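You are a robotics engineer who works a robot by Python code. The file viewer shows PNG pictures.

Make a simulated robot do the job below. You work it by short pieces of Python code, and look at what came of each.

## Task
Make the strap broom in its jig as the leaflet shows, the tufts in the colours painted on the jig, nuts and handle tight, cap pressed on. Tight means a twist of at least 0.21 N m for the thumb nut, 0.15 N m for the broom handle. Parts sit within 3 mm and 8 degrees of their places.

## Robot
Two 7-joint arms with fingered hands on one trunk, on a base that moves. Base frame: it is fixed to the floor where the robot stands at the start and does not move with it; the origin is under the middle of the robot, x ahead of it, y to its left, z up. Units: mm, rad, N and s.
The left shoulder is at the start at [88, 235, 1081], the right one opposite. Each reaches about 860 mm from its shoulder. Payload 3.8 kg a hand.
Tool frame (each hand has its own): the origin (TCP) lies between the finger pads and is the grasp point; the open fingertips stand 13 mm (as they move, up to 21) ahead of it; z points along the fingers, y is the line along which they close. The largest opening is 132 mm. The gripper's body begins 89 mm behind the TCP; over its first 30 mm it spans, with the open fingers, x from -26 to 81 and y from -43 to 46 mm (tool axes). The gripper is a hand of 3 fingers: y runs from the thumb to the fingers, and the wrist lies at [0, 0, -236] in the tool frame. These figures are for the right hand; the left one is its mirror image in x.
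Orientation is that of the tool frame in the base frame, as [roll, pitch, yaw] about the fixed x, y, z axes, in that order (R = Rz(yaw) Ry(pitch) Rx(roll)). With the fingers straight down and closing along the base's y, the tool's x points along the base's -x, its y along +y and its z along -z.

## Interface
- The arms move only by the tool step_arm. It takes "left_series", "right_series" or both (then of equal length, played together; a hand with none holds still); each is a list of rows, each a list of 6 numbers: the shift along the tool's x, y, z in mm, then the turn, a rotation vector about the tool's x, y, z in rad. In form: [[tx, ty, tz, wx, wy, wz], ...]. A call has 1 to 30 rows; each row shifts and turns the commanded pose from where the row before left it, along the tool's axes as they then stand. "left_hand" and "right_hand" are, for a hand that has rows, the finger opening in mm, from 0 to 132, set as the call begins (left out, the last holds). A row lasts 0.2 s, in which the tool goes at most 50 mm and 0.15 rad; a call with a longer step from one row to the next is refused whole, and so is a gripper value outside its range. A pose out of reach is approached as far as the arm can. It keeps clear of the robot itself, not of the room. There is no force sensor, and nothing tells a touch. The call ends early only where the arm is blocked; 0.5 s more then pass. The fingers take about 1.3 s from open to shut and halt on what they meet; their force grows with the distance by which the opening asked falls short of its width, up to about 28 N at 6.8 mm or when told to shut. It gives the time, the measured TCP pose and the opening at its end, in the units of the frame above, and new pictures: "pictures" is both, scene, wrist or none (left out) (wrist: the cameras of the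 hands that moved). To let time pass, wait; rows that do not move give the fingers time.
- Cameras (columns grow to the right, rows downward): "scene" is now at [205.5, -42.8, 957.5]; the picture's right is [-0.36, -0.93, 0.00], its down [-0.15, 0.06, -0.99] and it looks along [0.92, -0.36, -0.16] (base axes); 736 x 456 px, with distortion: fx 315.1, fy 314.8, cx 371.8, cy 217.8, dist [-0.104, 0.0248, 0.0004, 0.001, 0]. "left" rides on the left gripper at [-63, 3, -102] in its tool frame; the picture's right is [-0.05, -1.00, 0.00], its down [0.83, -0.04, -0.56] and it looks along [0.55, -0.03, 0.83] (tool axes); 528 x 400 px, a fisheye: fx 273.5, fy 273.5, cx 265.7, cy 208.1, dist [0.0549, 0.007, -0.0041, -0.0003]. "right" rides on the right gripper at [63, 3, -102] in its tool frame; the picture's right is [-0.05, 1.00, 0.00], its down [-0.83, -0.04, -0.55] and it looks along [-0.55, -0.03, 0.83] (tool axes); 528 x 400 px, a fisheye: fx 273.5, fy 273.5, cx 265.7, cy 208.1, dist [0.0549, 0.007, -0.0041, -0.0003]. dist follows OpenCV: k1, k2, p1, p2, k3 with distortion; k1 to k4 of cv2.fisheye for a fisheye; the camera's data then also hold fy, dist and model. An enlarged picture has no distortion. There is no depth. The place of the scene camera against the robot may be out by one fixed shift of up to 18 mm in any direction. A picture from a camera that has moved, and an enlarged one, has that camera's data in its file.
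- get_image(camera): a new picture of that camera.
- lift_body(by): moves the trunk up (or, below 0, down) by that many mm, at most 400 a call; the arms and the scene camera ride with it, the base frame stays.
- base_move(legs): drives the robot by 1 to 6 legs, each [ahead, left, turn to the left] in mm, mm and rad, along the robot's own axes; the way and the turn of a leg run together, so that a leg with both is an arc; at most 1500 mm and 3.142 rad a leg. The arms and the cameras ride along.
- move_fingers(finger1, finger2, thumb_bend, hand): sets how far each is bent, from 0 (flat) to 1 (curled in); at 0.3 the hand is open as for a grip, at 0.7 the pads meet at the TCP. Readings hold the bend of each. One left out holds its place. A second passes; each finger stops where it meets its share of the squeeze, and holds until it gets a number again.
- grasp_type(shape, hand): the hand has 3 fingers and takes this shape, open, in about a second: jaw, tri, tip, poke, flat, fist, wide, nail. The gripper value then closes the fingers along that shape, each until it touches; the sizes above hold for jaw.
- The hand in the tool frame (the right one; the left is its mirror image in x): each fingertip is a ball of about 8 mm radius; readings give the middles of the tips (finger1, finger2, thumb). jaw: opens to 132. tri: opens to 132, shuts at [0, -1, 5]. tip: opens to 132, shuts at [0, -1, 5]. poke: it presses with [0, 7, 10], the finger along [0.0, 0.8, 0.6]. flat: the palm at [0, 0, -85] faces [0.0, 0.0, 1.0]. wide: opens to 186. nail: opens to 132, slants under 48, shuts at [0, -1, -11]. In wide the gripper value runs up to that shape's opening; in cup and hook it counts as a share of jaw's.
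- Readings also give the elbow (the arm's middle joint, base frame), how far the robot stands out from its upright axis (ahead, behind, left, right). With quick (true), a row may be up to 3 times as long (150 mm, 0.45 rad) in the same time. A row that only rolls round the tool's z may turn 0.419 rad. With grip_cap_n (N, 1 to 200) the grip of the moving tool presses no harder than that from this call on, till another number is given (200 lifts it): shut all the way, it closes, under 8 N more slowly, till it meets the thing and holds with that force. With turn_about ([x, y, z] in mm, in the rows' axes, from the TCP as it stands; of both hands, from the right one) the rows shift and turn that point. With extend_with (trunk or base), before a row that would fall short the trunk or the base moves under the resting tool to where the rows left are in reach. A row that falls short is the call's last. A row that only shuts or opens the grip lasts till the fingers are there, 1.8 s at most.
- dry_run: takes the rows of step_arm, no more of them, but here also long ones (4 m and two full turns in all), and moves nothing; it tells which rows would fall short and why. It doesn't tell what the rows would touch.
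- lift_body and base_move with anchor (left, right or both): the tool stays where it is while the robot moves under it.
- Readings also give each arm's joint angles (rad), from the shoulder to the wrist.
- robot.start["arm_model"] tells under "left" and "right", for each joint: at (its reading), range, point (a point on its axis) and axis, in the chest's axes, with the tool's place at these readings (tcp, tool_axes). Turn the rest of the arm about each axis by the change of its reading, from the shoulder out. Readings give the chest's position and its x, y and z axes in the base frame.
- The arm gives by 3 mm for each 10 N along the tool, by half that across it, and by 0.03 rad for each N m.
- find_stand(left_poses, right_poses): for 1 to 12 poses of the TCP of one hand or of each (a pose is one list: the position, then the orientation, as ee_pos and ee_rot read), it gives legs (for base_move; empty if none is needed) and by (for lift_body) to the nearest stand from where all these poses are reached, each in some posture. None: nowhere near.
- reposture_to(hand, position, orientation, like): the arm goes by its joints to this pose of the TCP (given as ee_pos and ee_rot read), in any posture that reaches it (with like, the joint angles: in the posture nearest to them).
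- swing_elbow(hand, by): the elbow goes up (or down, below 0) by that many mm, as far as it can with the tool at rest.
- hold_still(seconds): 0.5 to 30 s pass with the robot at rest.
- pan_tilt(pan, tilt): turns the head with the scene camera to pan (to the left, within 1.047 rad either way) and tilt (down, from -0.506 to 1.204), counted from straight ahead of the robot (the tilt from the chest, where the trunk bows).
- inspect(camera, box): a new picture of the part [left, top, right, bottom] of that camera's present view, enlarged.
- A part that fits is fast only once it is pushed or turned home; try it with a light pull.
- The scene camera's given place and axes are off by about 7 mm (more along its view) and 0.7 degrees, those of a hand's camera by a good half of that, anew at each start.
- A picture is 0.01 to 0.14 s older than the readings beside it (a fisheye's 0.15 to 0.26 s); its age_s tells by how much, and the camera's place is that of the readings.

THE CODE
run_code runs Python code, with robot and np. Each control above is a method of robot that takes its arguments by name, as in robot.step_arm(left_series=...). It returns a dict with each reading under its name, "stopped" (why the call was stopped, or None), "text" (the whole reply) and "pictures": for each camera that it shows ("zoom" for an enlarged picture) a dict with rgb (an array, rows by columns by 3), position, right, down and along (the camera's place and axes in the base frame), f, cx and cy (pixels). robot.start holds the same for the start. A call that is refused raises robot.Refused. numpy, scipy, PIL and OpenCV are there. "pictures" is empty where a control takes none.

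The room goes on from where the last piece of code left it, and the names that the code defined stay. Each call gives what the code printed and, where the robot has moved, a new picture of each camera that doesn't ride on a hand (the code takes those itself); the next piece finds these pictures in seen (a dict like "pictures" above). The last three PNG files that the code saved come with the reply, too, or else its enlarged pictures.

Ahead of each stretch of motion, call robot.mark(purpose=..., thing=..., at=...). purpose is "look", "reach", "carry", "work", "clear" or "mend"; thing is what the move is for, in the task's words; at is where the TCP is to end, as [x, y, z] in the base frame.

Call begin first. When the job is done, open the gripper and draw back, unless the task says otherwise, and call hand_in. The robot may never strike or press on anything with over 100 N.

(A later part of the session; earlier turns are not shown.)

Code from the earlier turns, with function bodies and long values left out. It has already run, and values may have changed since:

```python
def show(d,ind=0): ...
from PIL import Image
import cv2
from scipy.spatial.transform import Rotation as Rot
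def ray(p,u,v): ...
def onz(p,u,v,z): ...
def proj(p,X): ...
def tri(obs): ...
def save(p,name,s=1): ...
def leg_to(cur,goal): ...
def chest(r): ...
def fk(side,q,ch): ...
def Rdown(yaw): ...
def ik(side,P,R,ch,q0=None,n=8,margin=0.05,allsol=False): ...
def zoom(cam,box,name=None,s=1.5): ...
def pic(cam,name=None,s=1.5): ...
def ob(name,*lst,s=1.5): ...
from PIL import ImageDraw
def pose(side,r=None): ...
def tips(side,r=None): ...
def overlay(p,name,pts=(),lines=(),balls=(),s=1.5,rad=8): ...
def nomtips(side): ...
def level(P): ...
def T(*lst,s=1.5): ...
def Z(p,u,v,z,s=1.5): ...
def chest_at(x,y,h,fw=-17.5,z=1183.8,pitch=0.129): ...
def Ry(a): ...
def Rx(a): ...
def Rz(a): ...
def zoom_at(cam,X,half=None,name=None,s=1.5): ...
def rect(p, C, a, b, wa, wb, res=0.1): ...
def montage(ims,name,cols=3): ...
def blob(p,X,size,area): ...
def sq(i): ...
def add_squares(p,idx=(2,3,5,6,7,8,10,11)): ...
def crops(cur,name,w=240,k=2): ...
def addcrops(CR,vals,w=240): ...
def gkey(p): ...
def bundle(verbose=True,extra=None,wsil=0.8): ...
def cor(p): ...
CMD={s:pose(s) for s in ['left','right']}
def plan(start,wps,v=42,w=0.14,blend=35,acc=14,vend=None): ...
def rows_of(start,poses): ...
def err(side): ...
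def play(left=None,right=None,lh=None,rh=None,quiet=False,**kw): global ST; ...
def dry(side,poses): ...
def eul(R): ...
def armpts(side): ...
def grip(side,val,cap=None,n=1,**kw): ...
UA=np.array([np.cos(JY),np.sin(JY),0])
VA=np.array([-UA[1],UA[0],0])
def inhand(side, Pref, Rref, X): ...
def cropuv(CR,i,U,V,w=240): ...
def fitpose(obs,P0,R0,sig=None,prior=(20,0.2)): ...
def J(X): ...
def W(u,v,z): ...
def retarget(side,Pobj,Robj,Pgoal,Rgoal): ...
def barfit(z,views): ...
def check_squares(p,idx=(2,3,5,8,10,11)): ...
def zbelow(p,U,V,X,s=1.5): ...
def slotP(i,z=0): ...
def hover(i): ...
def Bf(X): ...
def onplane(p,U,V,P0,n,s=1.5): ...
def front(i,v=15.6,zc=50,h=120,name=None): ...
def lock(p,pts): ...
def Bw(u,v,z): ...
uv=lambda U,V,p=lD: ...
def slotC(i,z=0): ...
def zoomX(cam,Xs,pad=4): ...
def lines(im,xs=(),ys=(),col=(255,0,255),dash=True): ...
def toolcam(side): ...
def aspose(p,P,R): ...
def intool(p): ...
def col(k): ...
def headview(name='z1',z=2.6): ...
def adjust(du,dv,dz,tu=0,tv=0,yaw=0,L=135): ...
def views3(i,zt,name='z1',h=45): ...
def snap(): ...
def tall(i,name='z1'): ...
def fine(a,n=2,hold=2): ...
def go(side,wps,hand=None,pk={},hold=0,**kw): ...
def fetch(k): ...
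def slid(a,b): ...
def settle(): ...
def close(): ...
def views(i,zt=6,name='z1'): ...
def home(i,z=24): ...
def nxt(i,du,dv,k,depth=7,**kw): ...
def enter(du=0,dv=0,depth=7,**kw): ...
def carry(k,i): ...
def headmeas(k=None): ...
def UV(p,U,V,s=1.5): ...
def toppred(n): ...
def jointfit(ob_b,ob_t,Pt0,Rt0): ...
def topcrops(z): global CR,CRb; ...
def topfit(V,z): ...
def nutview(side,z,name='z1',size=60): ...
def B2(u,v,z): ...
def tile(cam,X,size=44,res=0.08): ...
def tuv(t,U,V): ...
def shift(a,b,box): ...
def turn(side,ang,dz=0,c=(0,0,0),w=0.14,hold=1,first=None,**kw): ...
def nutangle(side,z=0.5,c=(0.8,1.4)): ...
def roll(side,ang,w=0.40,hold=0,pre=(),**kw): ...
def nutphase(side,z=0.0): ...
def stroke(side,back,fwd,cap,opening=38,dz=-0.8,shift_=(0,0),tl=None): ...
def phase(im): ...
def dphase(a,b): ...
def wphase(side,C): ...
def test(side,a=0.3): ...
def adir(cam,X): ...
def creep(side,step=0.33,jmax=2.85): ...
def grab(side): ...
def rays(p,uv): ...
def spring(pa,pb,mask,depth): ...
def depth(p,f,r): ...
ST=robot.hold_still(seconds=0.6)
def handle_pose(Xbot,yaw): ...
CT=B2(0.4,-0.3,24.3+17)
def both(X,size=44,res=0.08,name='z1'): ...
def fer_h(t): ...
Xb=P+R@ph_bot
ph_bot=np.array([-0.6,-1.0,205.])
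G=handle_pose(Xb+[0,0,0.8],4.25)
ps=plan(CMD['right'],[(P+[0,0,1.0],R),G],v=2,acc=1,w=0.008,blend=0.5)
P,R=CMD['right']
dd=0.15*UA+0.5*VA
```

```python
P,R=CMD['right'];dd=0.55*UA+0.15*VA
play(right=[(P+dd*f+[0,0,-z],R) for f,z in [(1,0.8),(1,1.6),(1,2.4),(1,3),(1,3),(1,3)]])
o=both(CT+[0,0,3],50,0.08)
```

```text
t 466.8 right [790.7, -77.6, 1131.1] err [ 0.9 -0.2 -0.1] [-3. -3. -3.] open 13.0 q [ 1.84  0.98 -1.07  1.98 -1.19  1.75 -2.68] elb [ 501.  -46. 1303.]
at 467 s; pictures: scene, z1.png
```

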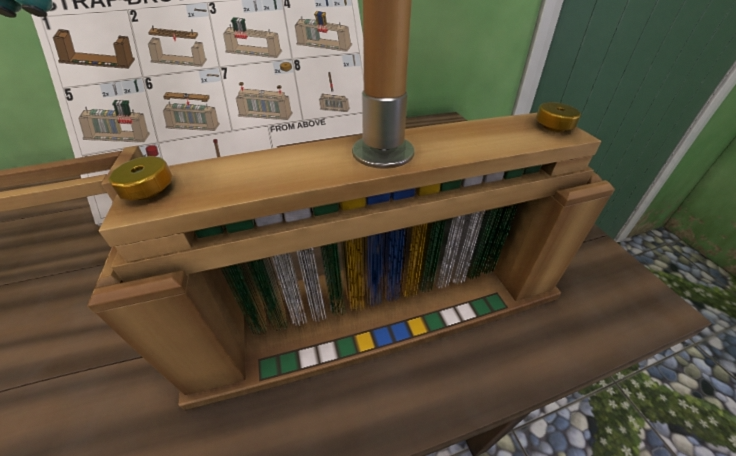

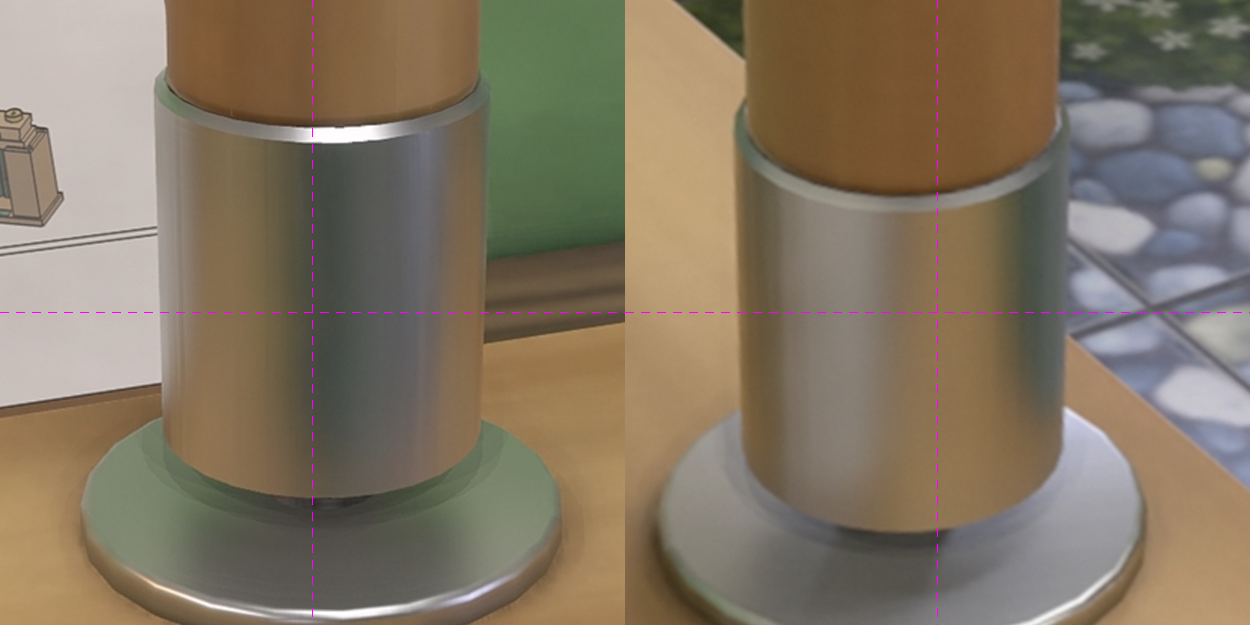

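```python
P,R=CMD['right']
play(right=[(P+[0,0,-z],R) for z in [0.8,1.5,2,2,2]])
o=both(CT+[0,0,3],50,0.08)
```

```text
t 467.9 right [790.8, -77.6, 1130.9] err [ 1.  -0.2  1.7] [-3. -5. -3.] open 13.1 q [ 1.84  0.98 -1.07  1.98 -1.19  1.75 -2.68] elb [ 500.  -47. 1302.]
at 468 s; pictures: scene, z1.png
```

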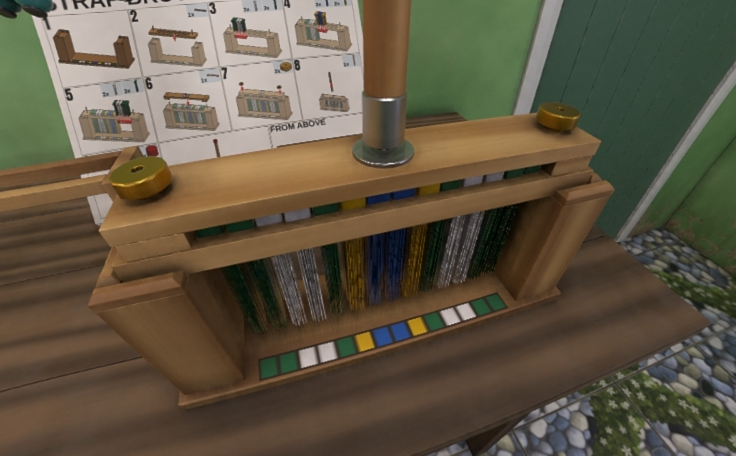

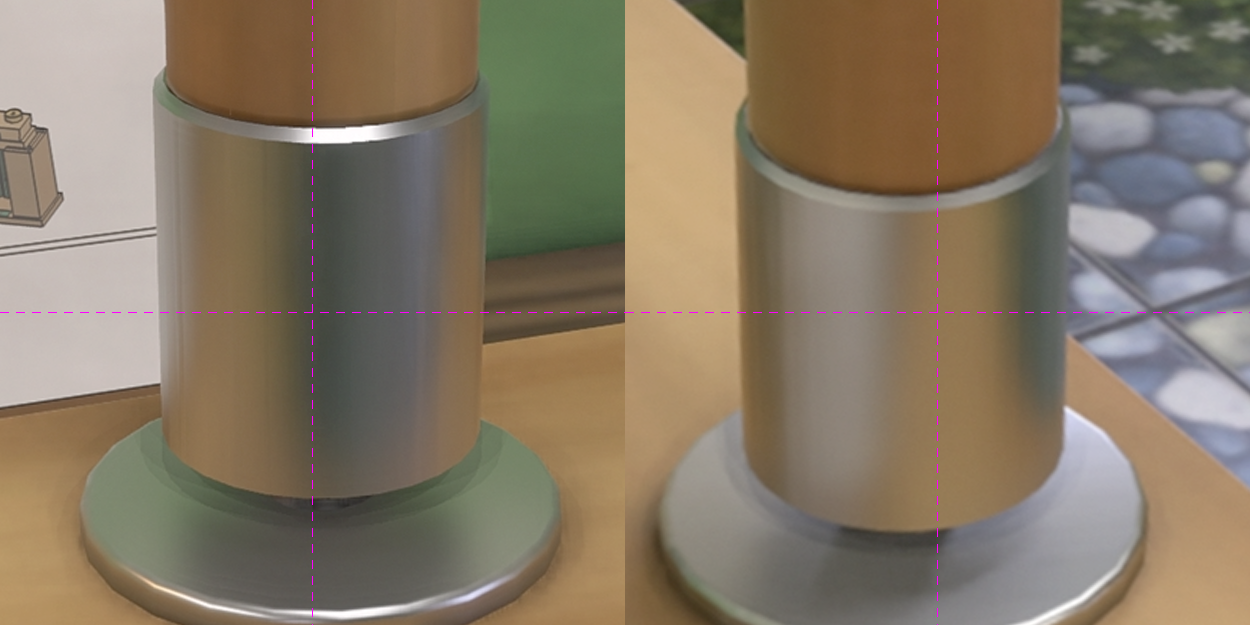

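```python
robot.mark(purpose='work',thing='broom handle',at=(CMD['right'][0]+[0,0,-1]).tolist())
AX=CMD['right'][0]+CMD['right'][1]@np.array([-3.2,1.1,5]);print(AX)
turn('right',5.45,dz=-1.0,c=(-3.2,1.1,5),hold=2);print(ST['right_fingertips'])
o=both(CT+[0,0,3],50,0.08);o2=both(CT+[0,0,50],150,0.2,'z2')
pH=zoom('right',[195,50,345,350],'z3',1.5)
```

```text
[ 789.38  -80.88 1124.25]
t 477.1 right [787.3, -78.6, 1129.8] err [ 0.2 -0.4  1.6] [ 0.  0. -7.] open 13.1 q [ 2.49  1.04 -1.92  1.99 -0.86  1.26  2.48] elb [ 511.   35. 1434.]
[[11.9, 10.6, 4.8], [-11.9, 17.3, 5.5], [-0.4, -14.5, 3.5]]
at 477 s; pictures: scene, z1.png, z2.png, z3.png
```

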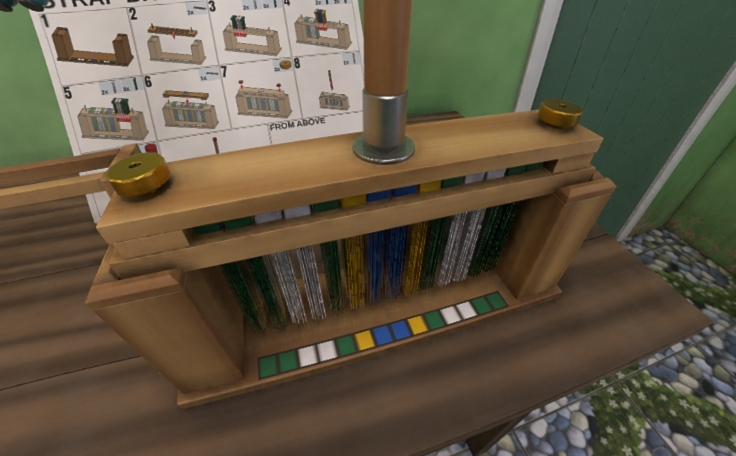

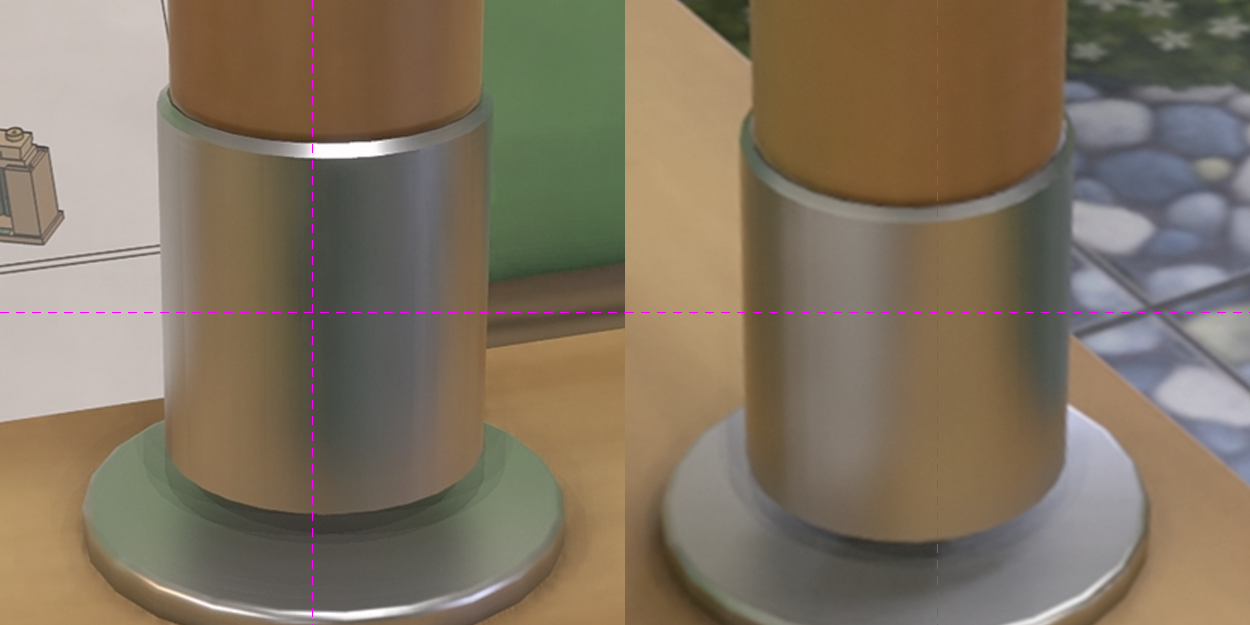

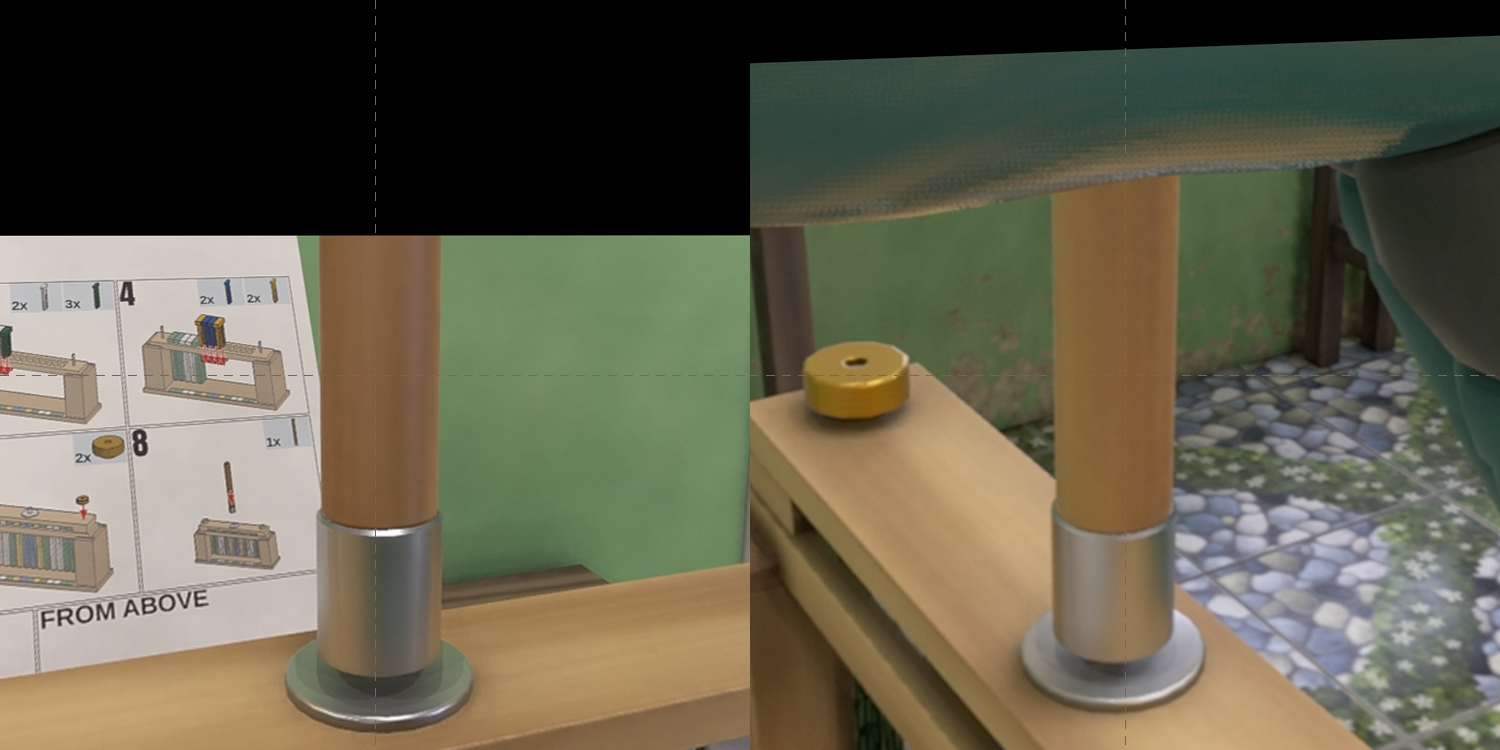

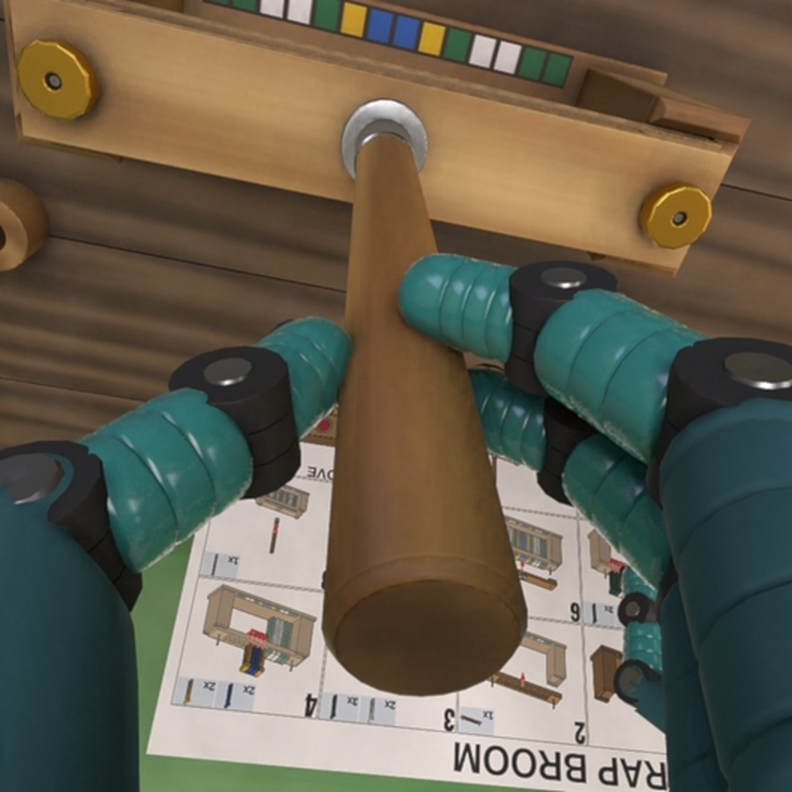

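```python
P,R=CMD['right'];yaw=np.arctan2(-R[1,0],-R[0,0]);print(yaw)
grip('right',40,quiet=True)
P2=np.array([AX[0],AX[1],P[2]+1.0]);R2=Rdown(yaw)
mid=((P+P2)/2,R@Rot.from_rotvec(Rot.from_matrix(R.T@R2).as_rotvec()/2).as_matrix())
roll('right',-5.2,pre=[mid,(P2,R2)],hold=1)
def hview(name='z1'):
    p=zoom('right',[195,50,345,350]);q=intool(p)
    a,_=rect(q,np.array([0,0,HZ]),np.array([0,1.,0]),np.array([-1.,0,0]),40,40,0.1)
    b,_=rect(q,np.array([0,0,HZ+230]),np.array([0,1.,0]),np.array([-1.,0,0]),48,48,0.12)
    ims=[]
    for im,r in((a,110),(b,13/0.12)):
        im=lines((255*(im/255.)**0.7).astype(np.uint8),xs=[200],ys=[200]);ImageDraw.Draw(im).ellipse([200-r,200-r,200+r,200+r],outline=(0,255,255));ims.append(im)
    if name: montage(ims,name,2)
    return ims
HZ=-54.
hview();o2=both(CT+[0,0,50],150,0.2,'z2')
```

```text
-1.2000776522720238
t 482.2 right [790.7, -80.5, 1129.5] err [1.3 0.4 0.3] [ 1. -5. -3.] open 39.4 q [ 1.85  0.99 -1.11  1.96 -1.17  1.74 -2.45] elb [ 499.  -46. 1304.]
at 482 s; pictures: scene, z1.png, z2.png
```

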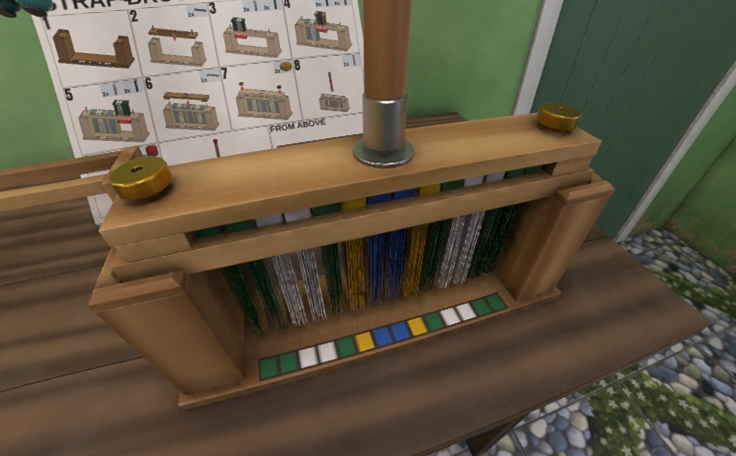

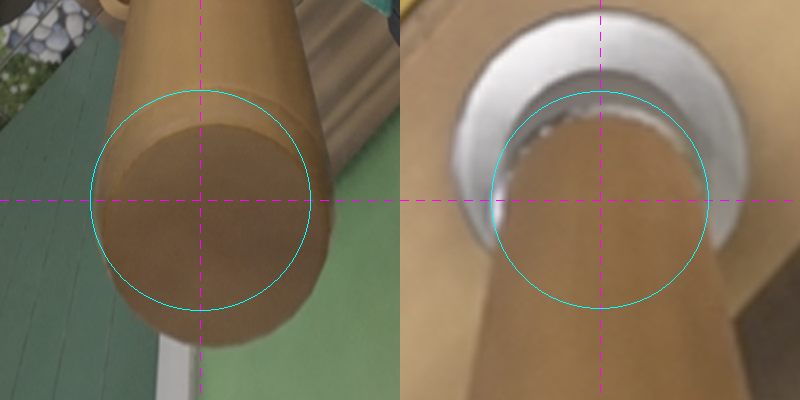

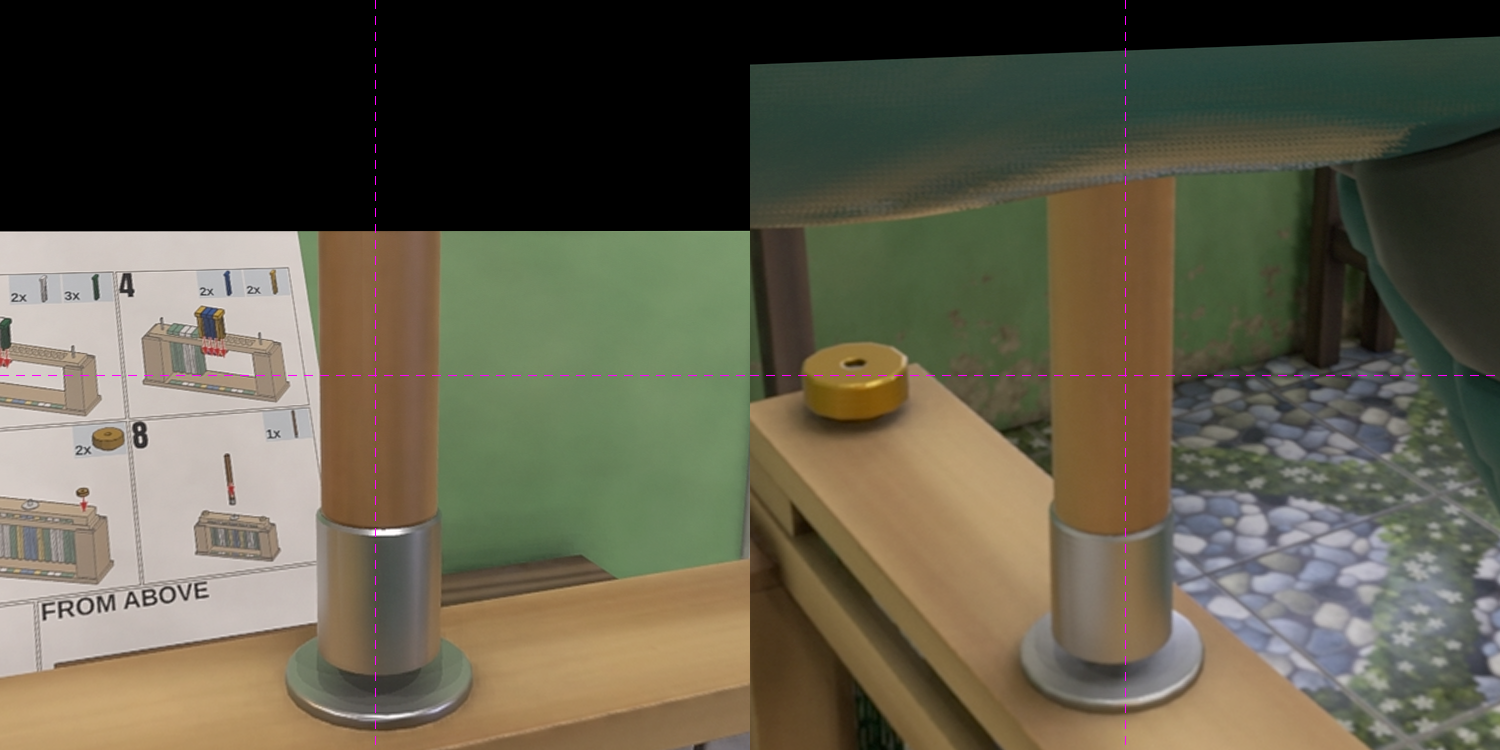

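```python
def fer_row(X=None):
    t=tile('scene',CT+[0,0,3],50,0.08)[0];return t
P,R=CMD['right'];P=P+R@np.array([-1.0,1.0,0])
play(right=[(P,R)],quiet=True)
grip('right',0,cap=12);print(ST['right_fingertips'])
h0=hview(None)
roll('right',5.3,w=0.33,hold=1,pre=[(P+[0,0,-1.3],R)]);print(ST['right_fingertips'])
h1=hview(None);montage(h0+h1,'z2',2)
o=both(CT+[0,0,3],50,0.08)
```

```text
t 484.2 right [790.0, -81.1, 1129.9] err [0.5 1.2 0.7] [ 1. -5. -6.] open 15.5 q [ 1.85  0.99 -1.11  1.95 -1.17  1.74 -2.45] elb [ 499.  -46. 1304.]
[[12.4, 15.3, 4.3], [-12.2, 15.5, 5.3], [-0.1, -16.4, 3.7]]
t 488.5 right [789.4, -80.4, 1128.5] err [-0.1  1.9  0.6] [  4.  -2. -11.] open 15.5 q [ 2.5   1.01 -1.95  1.96 -0.84  1.26  2.55] elb [ 521.   31. 1436.]
[[12.4, 15.3, 4.3], [-12.2, 15.5, 5.3], [-0.1, -16.4, 3.7]]
at 489 s; pictures: scene, z2.png, z1.png
```

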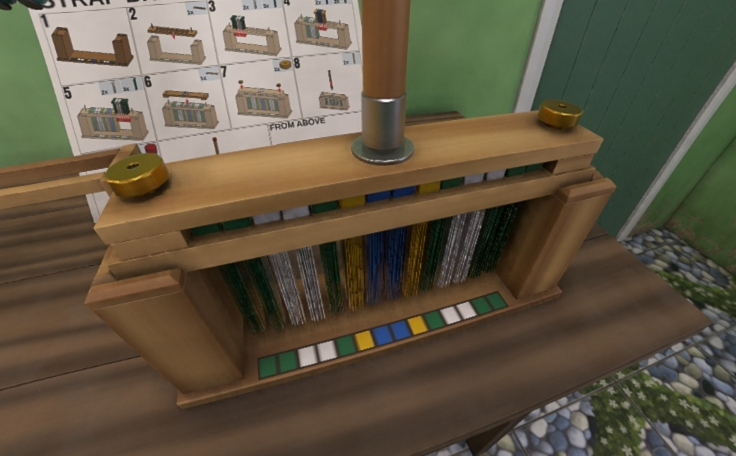

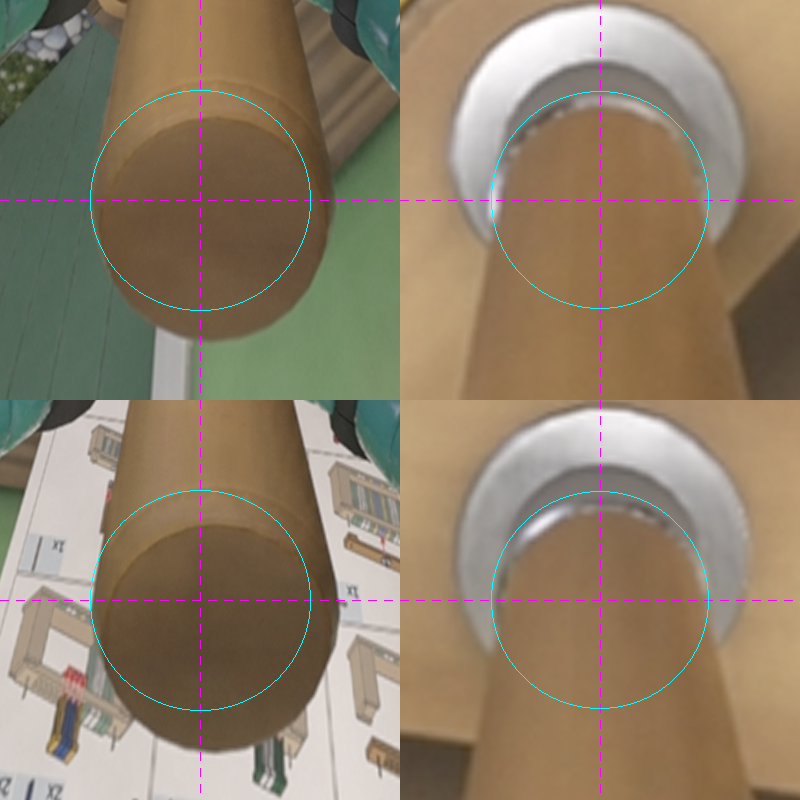

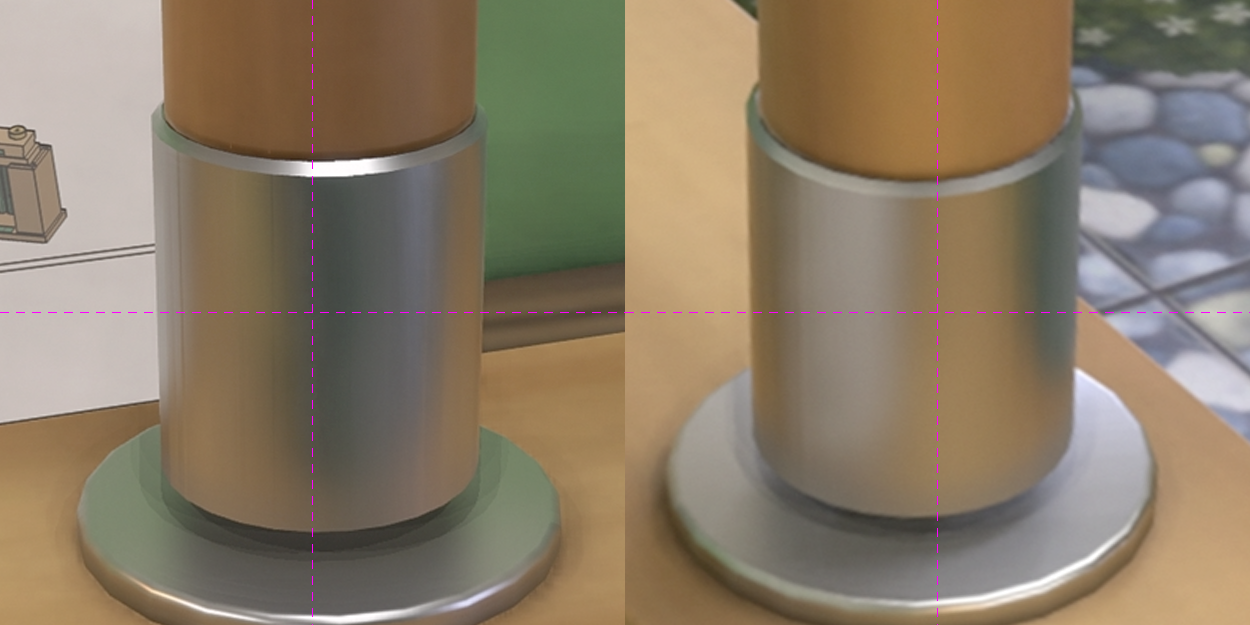

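```python
def hstroke(back,fwd,cap=12):
    grip('right',38,quiet=True)
    roll('right',-back,quiet=True)
    grip('right',0,cap=cap,quiet=True);f0=ST['right_fingertips'];h0=hview(None)
    P,R=CMD['right']
    roll('right',fwd,w=0.33,hold=1,pre=[(P+[0,0,-fwd*1.5/6.283],R)]);print(f0,ST['right_fingertips'])
    return h0[0],hview(None)[0],Image.fromarray(tile('scene',CT+[0,0,-8],44,0.11)[0])
ims=list(hstroke(5.3,5.3))
f=ST['right_fingertips']
if abs(f[0][1]-f[1][1])<5: ims+=list(hstroke(5.3,5.3))
montage(ims,'z2',3)
o=both(CT+[0,0,-5],50,0.08)
```

```text
t 499.5 right [790.5, -81.8, 1129.5] err [1.  0.5 2.9] [3. 4. 0.] open 17.1 q [ 2.44  1.   -1.91  1.94 -0.86  1.27  2.56] elb [ 521.   30. 1434.]
[[11.4, 15.4, 4.9], [-12.4, 15.0, 4.7], [-0.2, -17.0, 3.3]] [[11.4, 15.4, 4.9], [-11.5, 14.1, 5.7], [-0.2, -17.0, 3.3]]
t 510.6 right [789.5, -83.4, 1127.0] err [ 0.  -1.1  1.6] [ 1. -4. -4.] open 14.9 q [ 2.47  1.02 -1.92  1.96 -0.86  1.27  2.56] elb [ 519.   28. 1432.]
[[11.8, 14.5, 5.2], [-12.1, 12.4, 4.9], [0.2, -18.6, 3.4]] [[12.4, 14.1, 4.7], [-12.1, 12.4, 4.9], [0.2, -18.6, 3.4]]
at 511 s; pictures: scene, z2.png, z1.png
```

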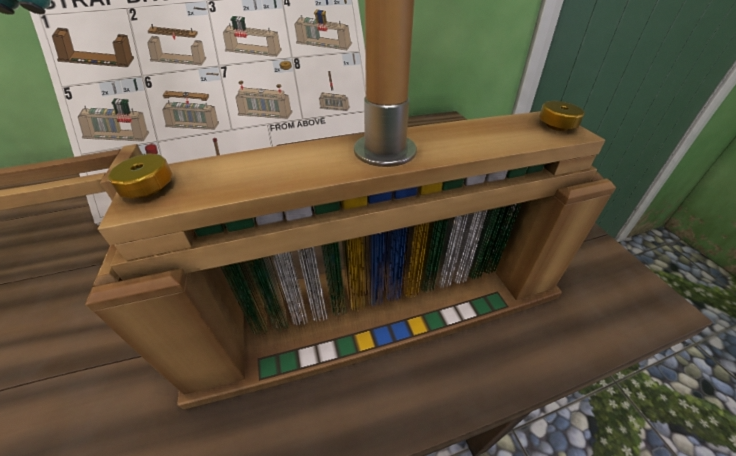

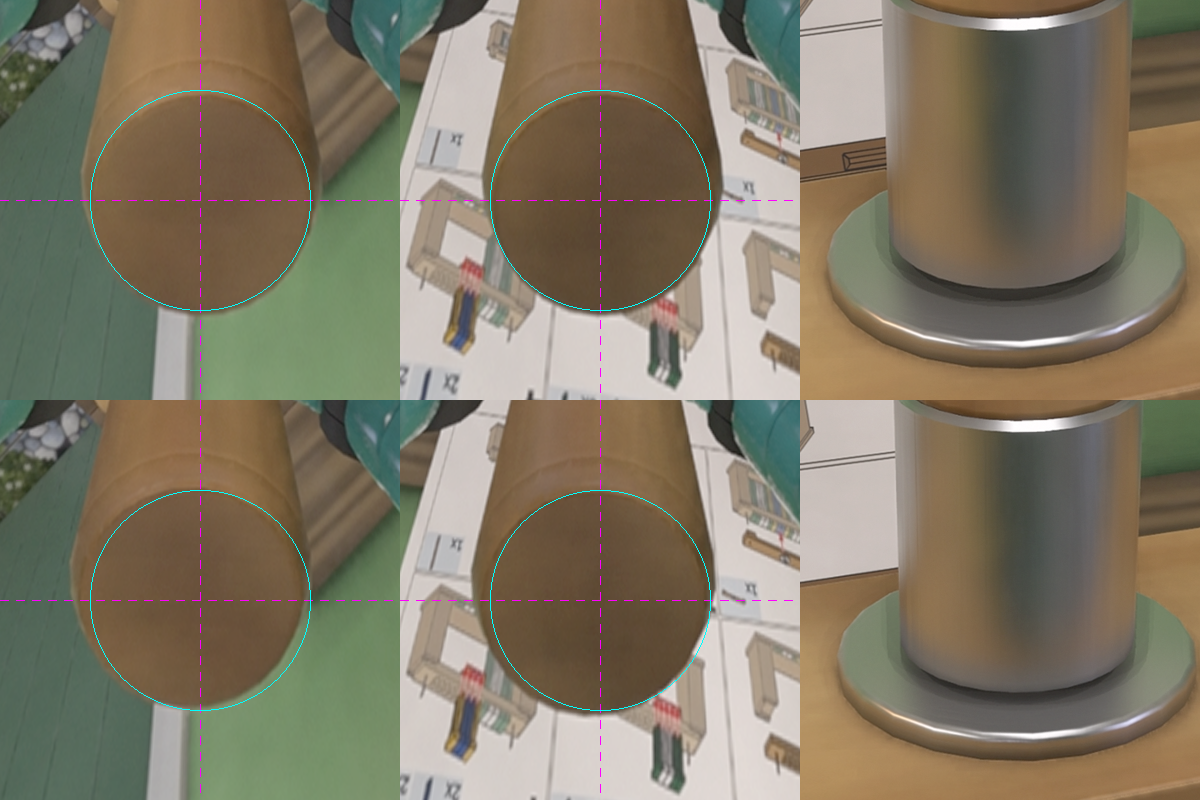

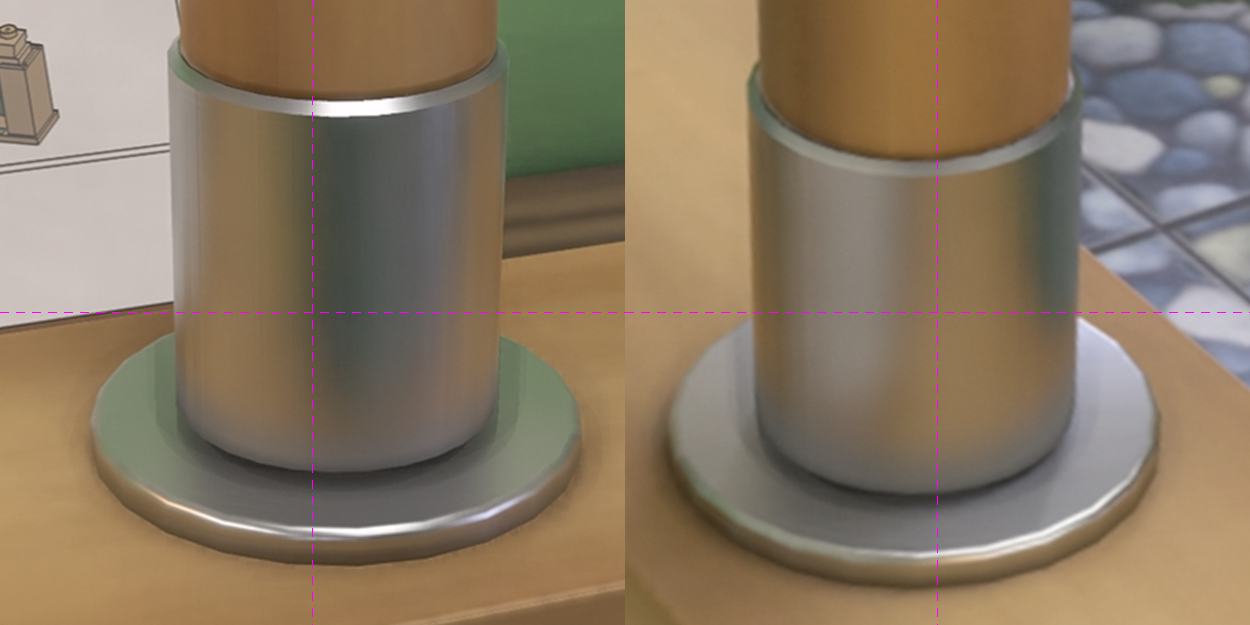

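```python
def shaft(cam='scene',z0=955,z1=1008):
    X=np.array([CT[0],CT[1],(z0+z1)/2]);t,(p,G)=tile(cam,X,z1-z0,0.08)
    g=t.astype(np.float32);r=g[...,0]/(g[...,1]+1)
    n=t.shape[0];rows=np.arange(20,n-20);out=[]
    # edges of the shaft, row by row, from its colour
    m=cv2.GaussianBlur(r,(0,0),1.5)>1.18;L=[];Rr=[]
    for y in rows:
        c=n//2+10;a=c
        while a>0 and m[y,a]: a-=1
        b=c
        while b<n-1 and m[y,b]: b+=1
        L.append(a);Rr.append(b)
    def rob(v):
        v=np.array(v,float);k=np.ones(len(v),bool)
        for _ in range(4):
            c=np.polyfit(rows[k],v[k],1);e=np.abs(np.polyval(c,rows)-v);k=e<max(1.5,np.median(e)*2)
        return np.polyval(c,rows)
    L,Rr=rob(L),rob(Rr);an=np.radians(np.arange(-60,60.01,0.25))
    mx=((L+Rr)/2)[:,None]+((Rr-L)/2)[:,None]*np.sin(an);my=rows[:,None]+0*mx
    u=cv2.remap(g.sum(2),mx.astype(np.float32),my.astype(np.float32),cv2.INTER_LINEAR)
    u=np.log(u+1);u=cv2.GaussianBlur(u,(0,0),sigmaX=2,sigmaY=10)-cv2.GaussianBlur(u,(0,0),sigmaX=16,sigmaY=10)
    return u
u0=shaft();Image.fromarray(np.clip(128+u0*6000,0,255).astype(np.uint8)).save('z1.png')
p=zoom('right',[235,255,325,345]);a,_=rect(intool(p),np.array([0,0,HZ]),np.array([0,1.,0]),np.array([-1.,0,0]),32,32,0.05)
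g=np.log(a.astype(np.float32).sum(2)+1);Image.fromarray(np.clip(128+2500*(cv2.GaussianBlur(g,(0,0),3)-cv2.GaussianBlur(g,(0,0),25)),0,255).astype(np.uint8)).save('z2.png')
```

```text
at 511 s; pictures: z1.png, z2.png
```

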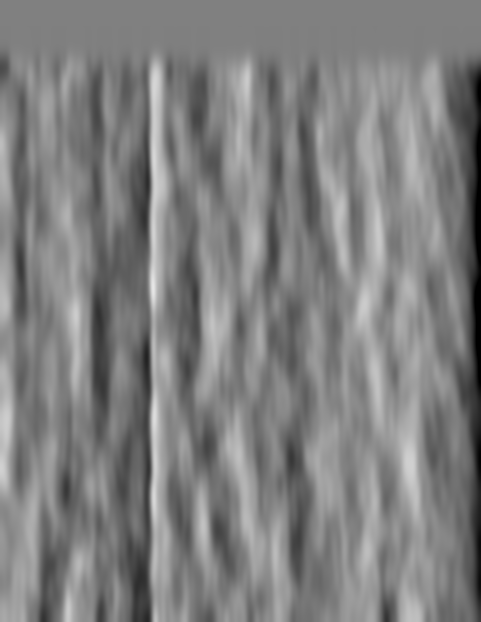

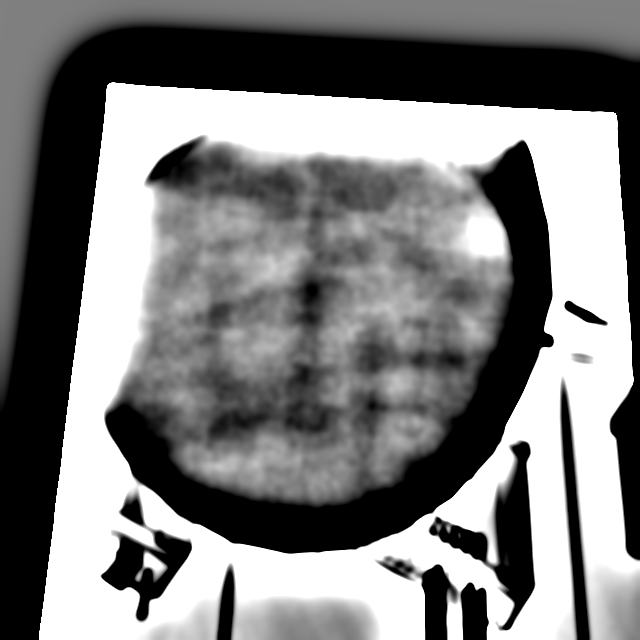

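```python
def shaft_turn(u0,u1):
    a=u0[70:]-u0[70:].mean(0);b=u1[70:]-u1[70:].mean(0);a=a[:,30:-30];b=b[:,30:-30];best=[]
    for s in range(-20,130):     # clockwise from above: the near side moves to the left
        A=a[:,s:] if s>=0 else a[:,:s];B=b[:,:b.shape[1]-s] if s>=0 else b[:,-s:]
        best.append((A*B).sum()/np.sqrt((A*A).sum()*(B*B).sum()))
    k=int(np.argmax(best));return (k-20)*0.25,round(float(best[k]),2)
def htest(a=0.3):
    u0=shaft();P,R=CMD['right'];play(right=[(P,R@Rz(x)) for x in [a/3,2*a/3,a,a]],quiet=True)
    d,c=shaft_turn(u0,shaft());e=err('right')
    print('hand %.1f handle %.1f (match %.2f)'%(np.degrees(a),d,c),ST['right_fingertips'],e[0].round(1),(e[1]*1000).round(),'j7',ST['right_joint angles'][6]);return d,c
ims=list(hstroke(5.3,3.9,cap=16))
htest(0.3)
montage(ims,'z2',3)
o=both(CT+[0,0,-5],50,0.08)
```

```text
t 520.2 right [787.8, -81.8, 1125.9] err [-1.7  0.5  1.5] [3. 2. 5.] open 14.2 q [ 2.26  1.05 -1.66  1.96 -0.98  1.41  1.26] elb [ 506.   -1. 1393.]
[[12.3, 13.2, 5.9], [-12.7, 12.5, 5.6], [-0.3, -18.3, 4.3]] [[11.8, 12.2, 4.5], [-12.5, 13.8, 5.9], [0.2, -19.0, 4.2]]
hand 17.2 handle 1.2 (match 0.50) [[11.6, 10.1, 3.8], [-12.3, 15.1, 7.3], [0.2, -19.0, 4.2]] [-1.7  0.6  1.7] [6. 2. 2.] j7 1.552
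at 521 s; pictures: scene, z2.png, z1.png
```

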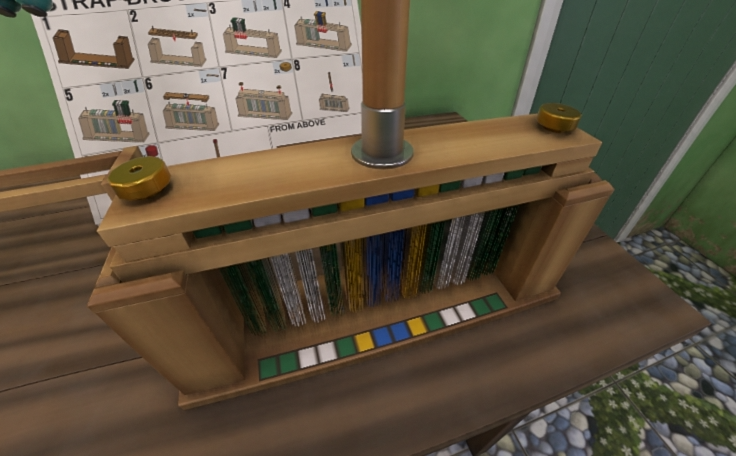

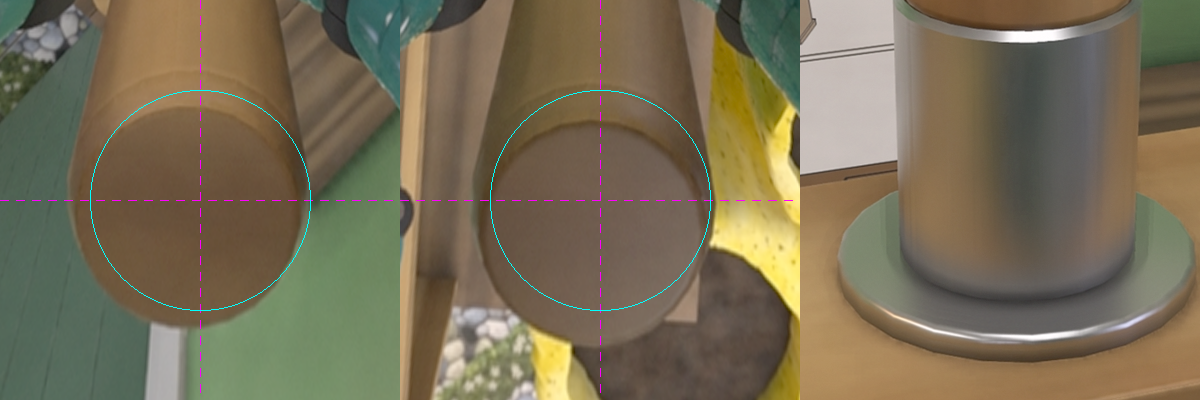

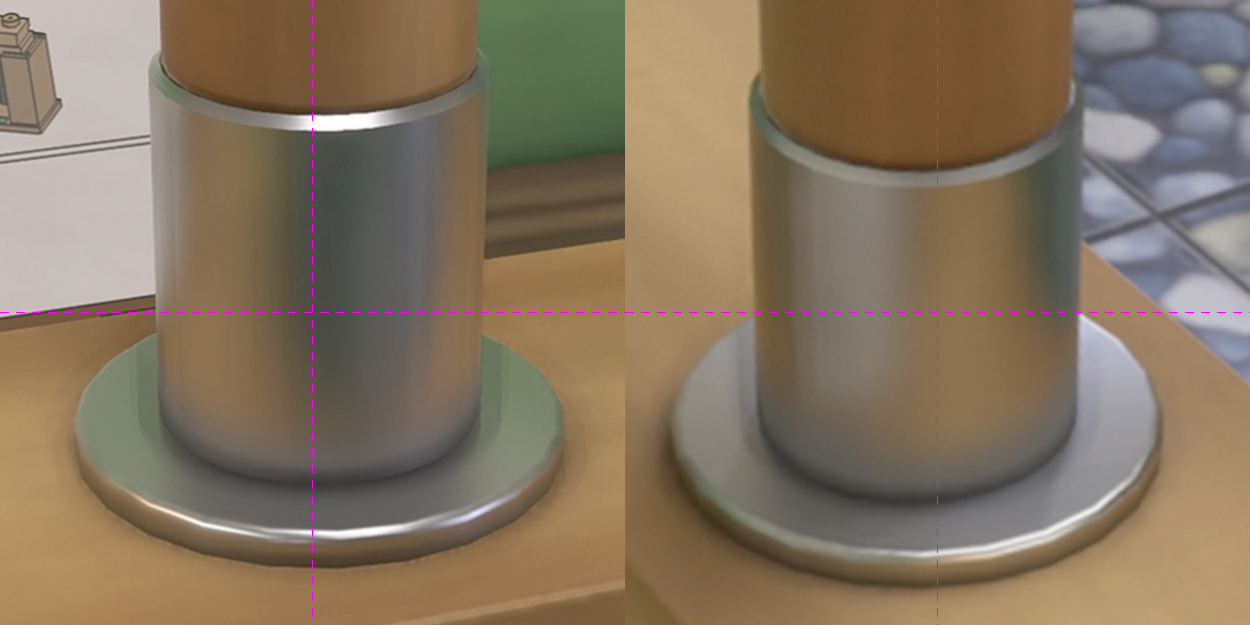

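```python
ua=shaft()
grip('right',36,n=2)
print(shaft_turn(ua,shaft()))
HZ=-55.5
hview('z2')
t1=tile('scene',CT+[0,0,-14],44,0.05)[0];Image.fromarray(t1).save('z1.png')
```

```text
t 522.6 right [791.6, -82.0, 1126.8] err [2.1 0.3 2.4] [4. 2. 2.] open 36.7 q [ 2.29  1.04 -1.7   1.95 -0.96  1.39  1.55] elb [ 510.    4. 1400.]
(0.75, 0.5)
at 523 s; pictures: scene, z2.png, z1.png
```

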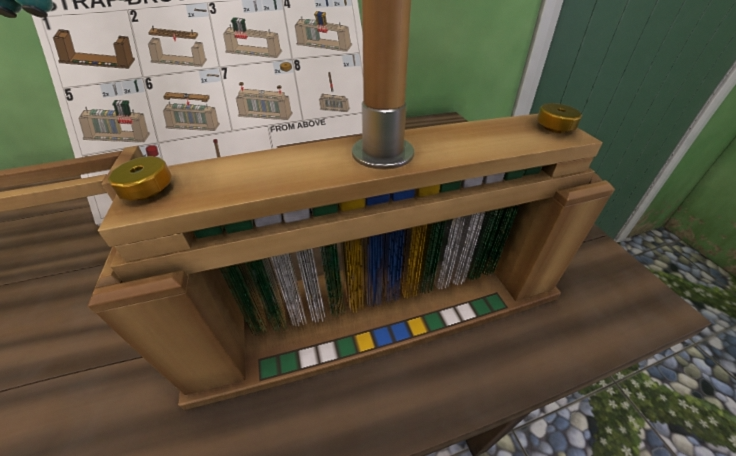

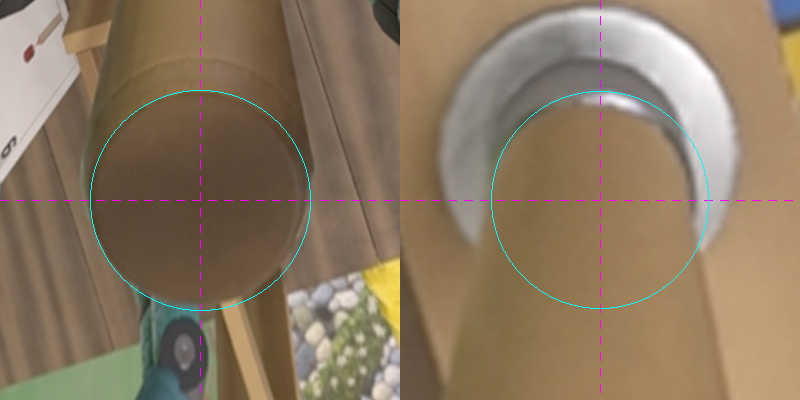

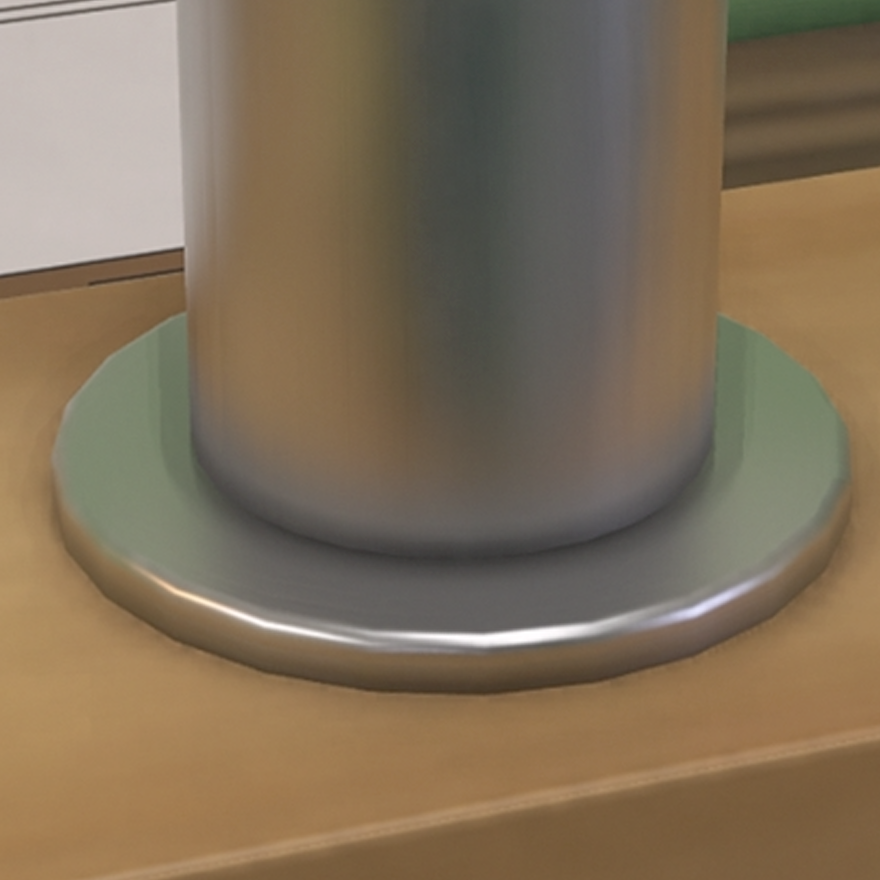

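```python
ua=shaft()
grip('right',7,cap=200,n=2);print(ST['right_fingertips'])
for k in range(3):
    d,c=htest(0.3);f=ST['right_fingertips']
    if d<3 or abs(f[0][1]-f[1][1])>6: break
print('total',shaft_turn(ua,shaft()))
hview('z2')
o=both(CT+[0,0,50],150,0.2,'z1')
```

```text
t 524.1 right [790.2, -81.1, 1124.6] err [0.7 1.2 0.2] [6. 2. 2.] open 18.4 q [ 2.29  1.04 -1.7   1.96 -0.96  1.39  1.55] elb [ 510.    4. 1400.]
[[12.0, 14.6, 4.2], [-12.2, 15.6, 4.6], [0.1, -16.3, 2.9]]
hand 17.2 handle -1.2 (match 0.22) [[11.9, 13.6, 5.0], [-12.4, 15.6, 4.2], [-0.5, -15.3, 3.3]] [-1.2 -1.   0.4] [3. 4. 6.] j7 1.834
total (-0.5, 0.37)
at 525 s; pictures: scene, z2.png, z1.png
```

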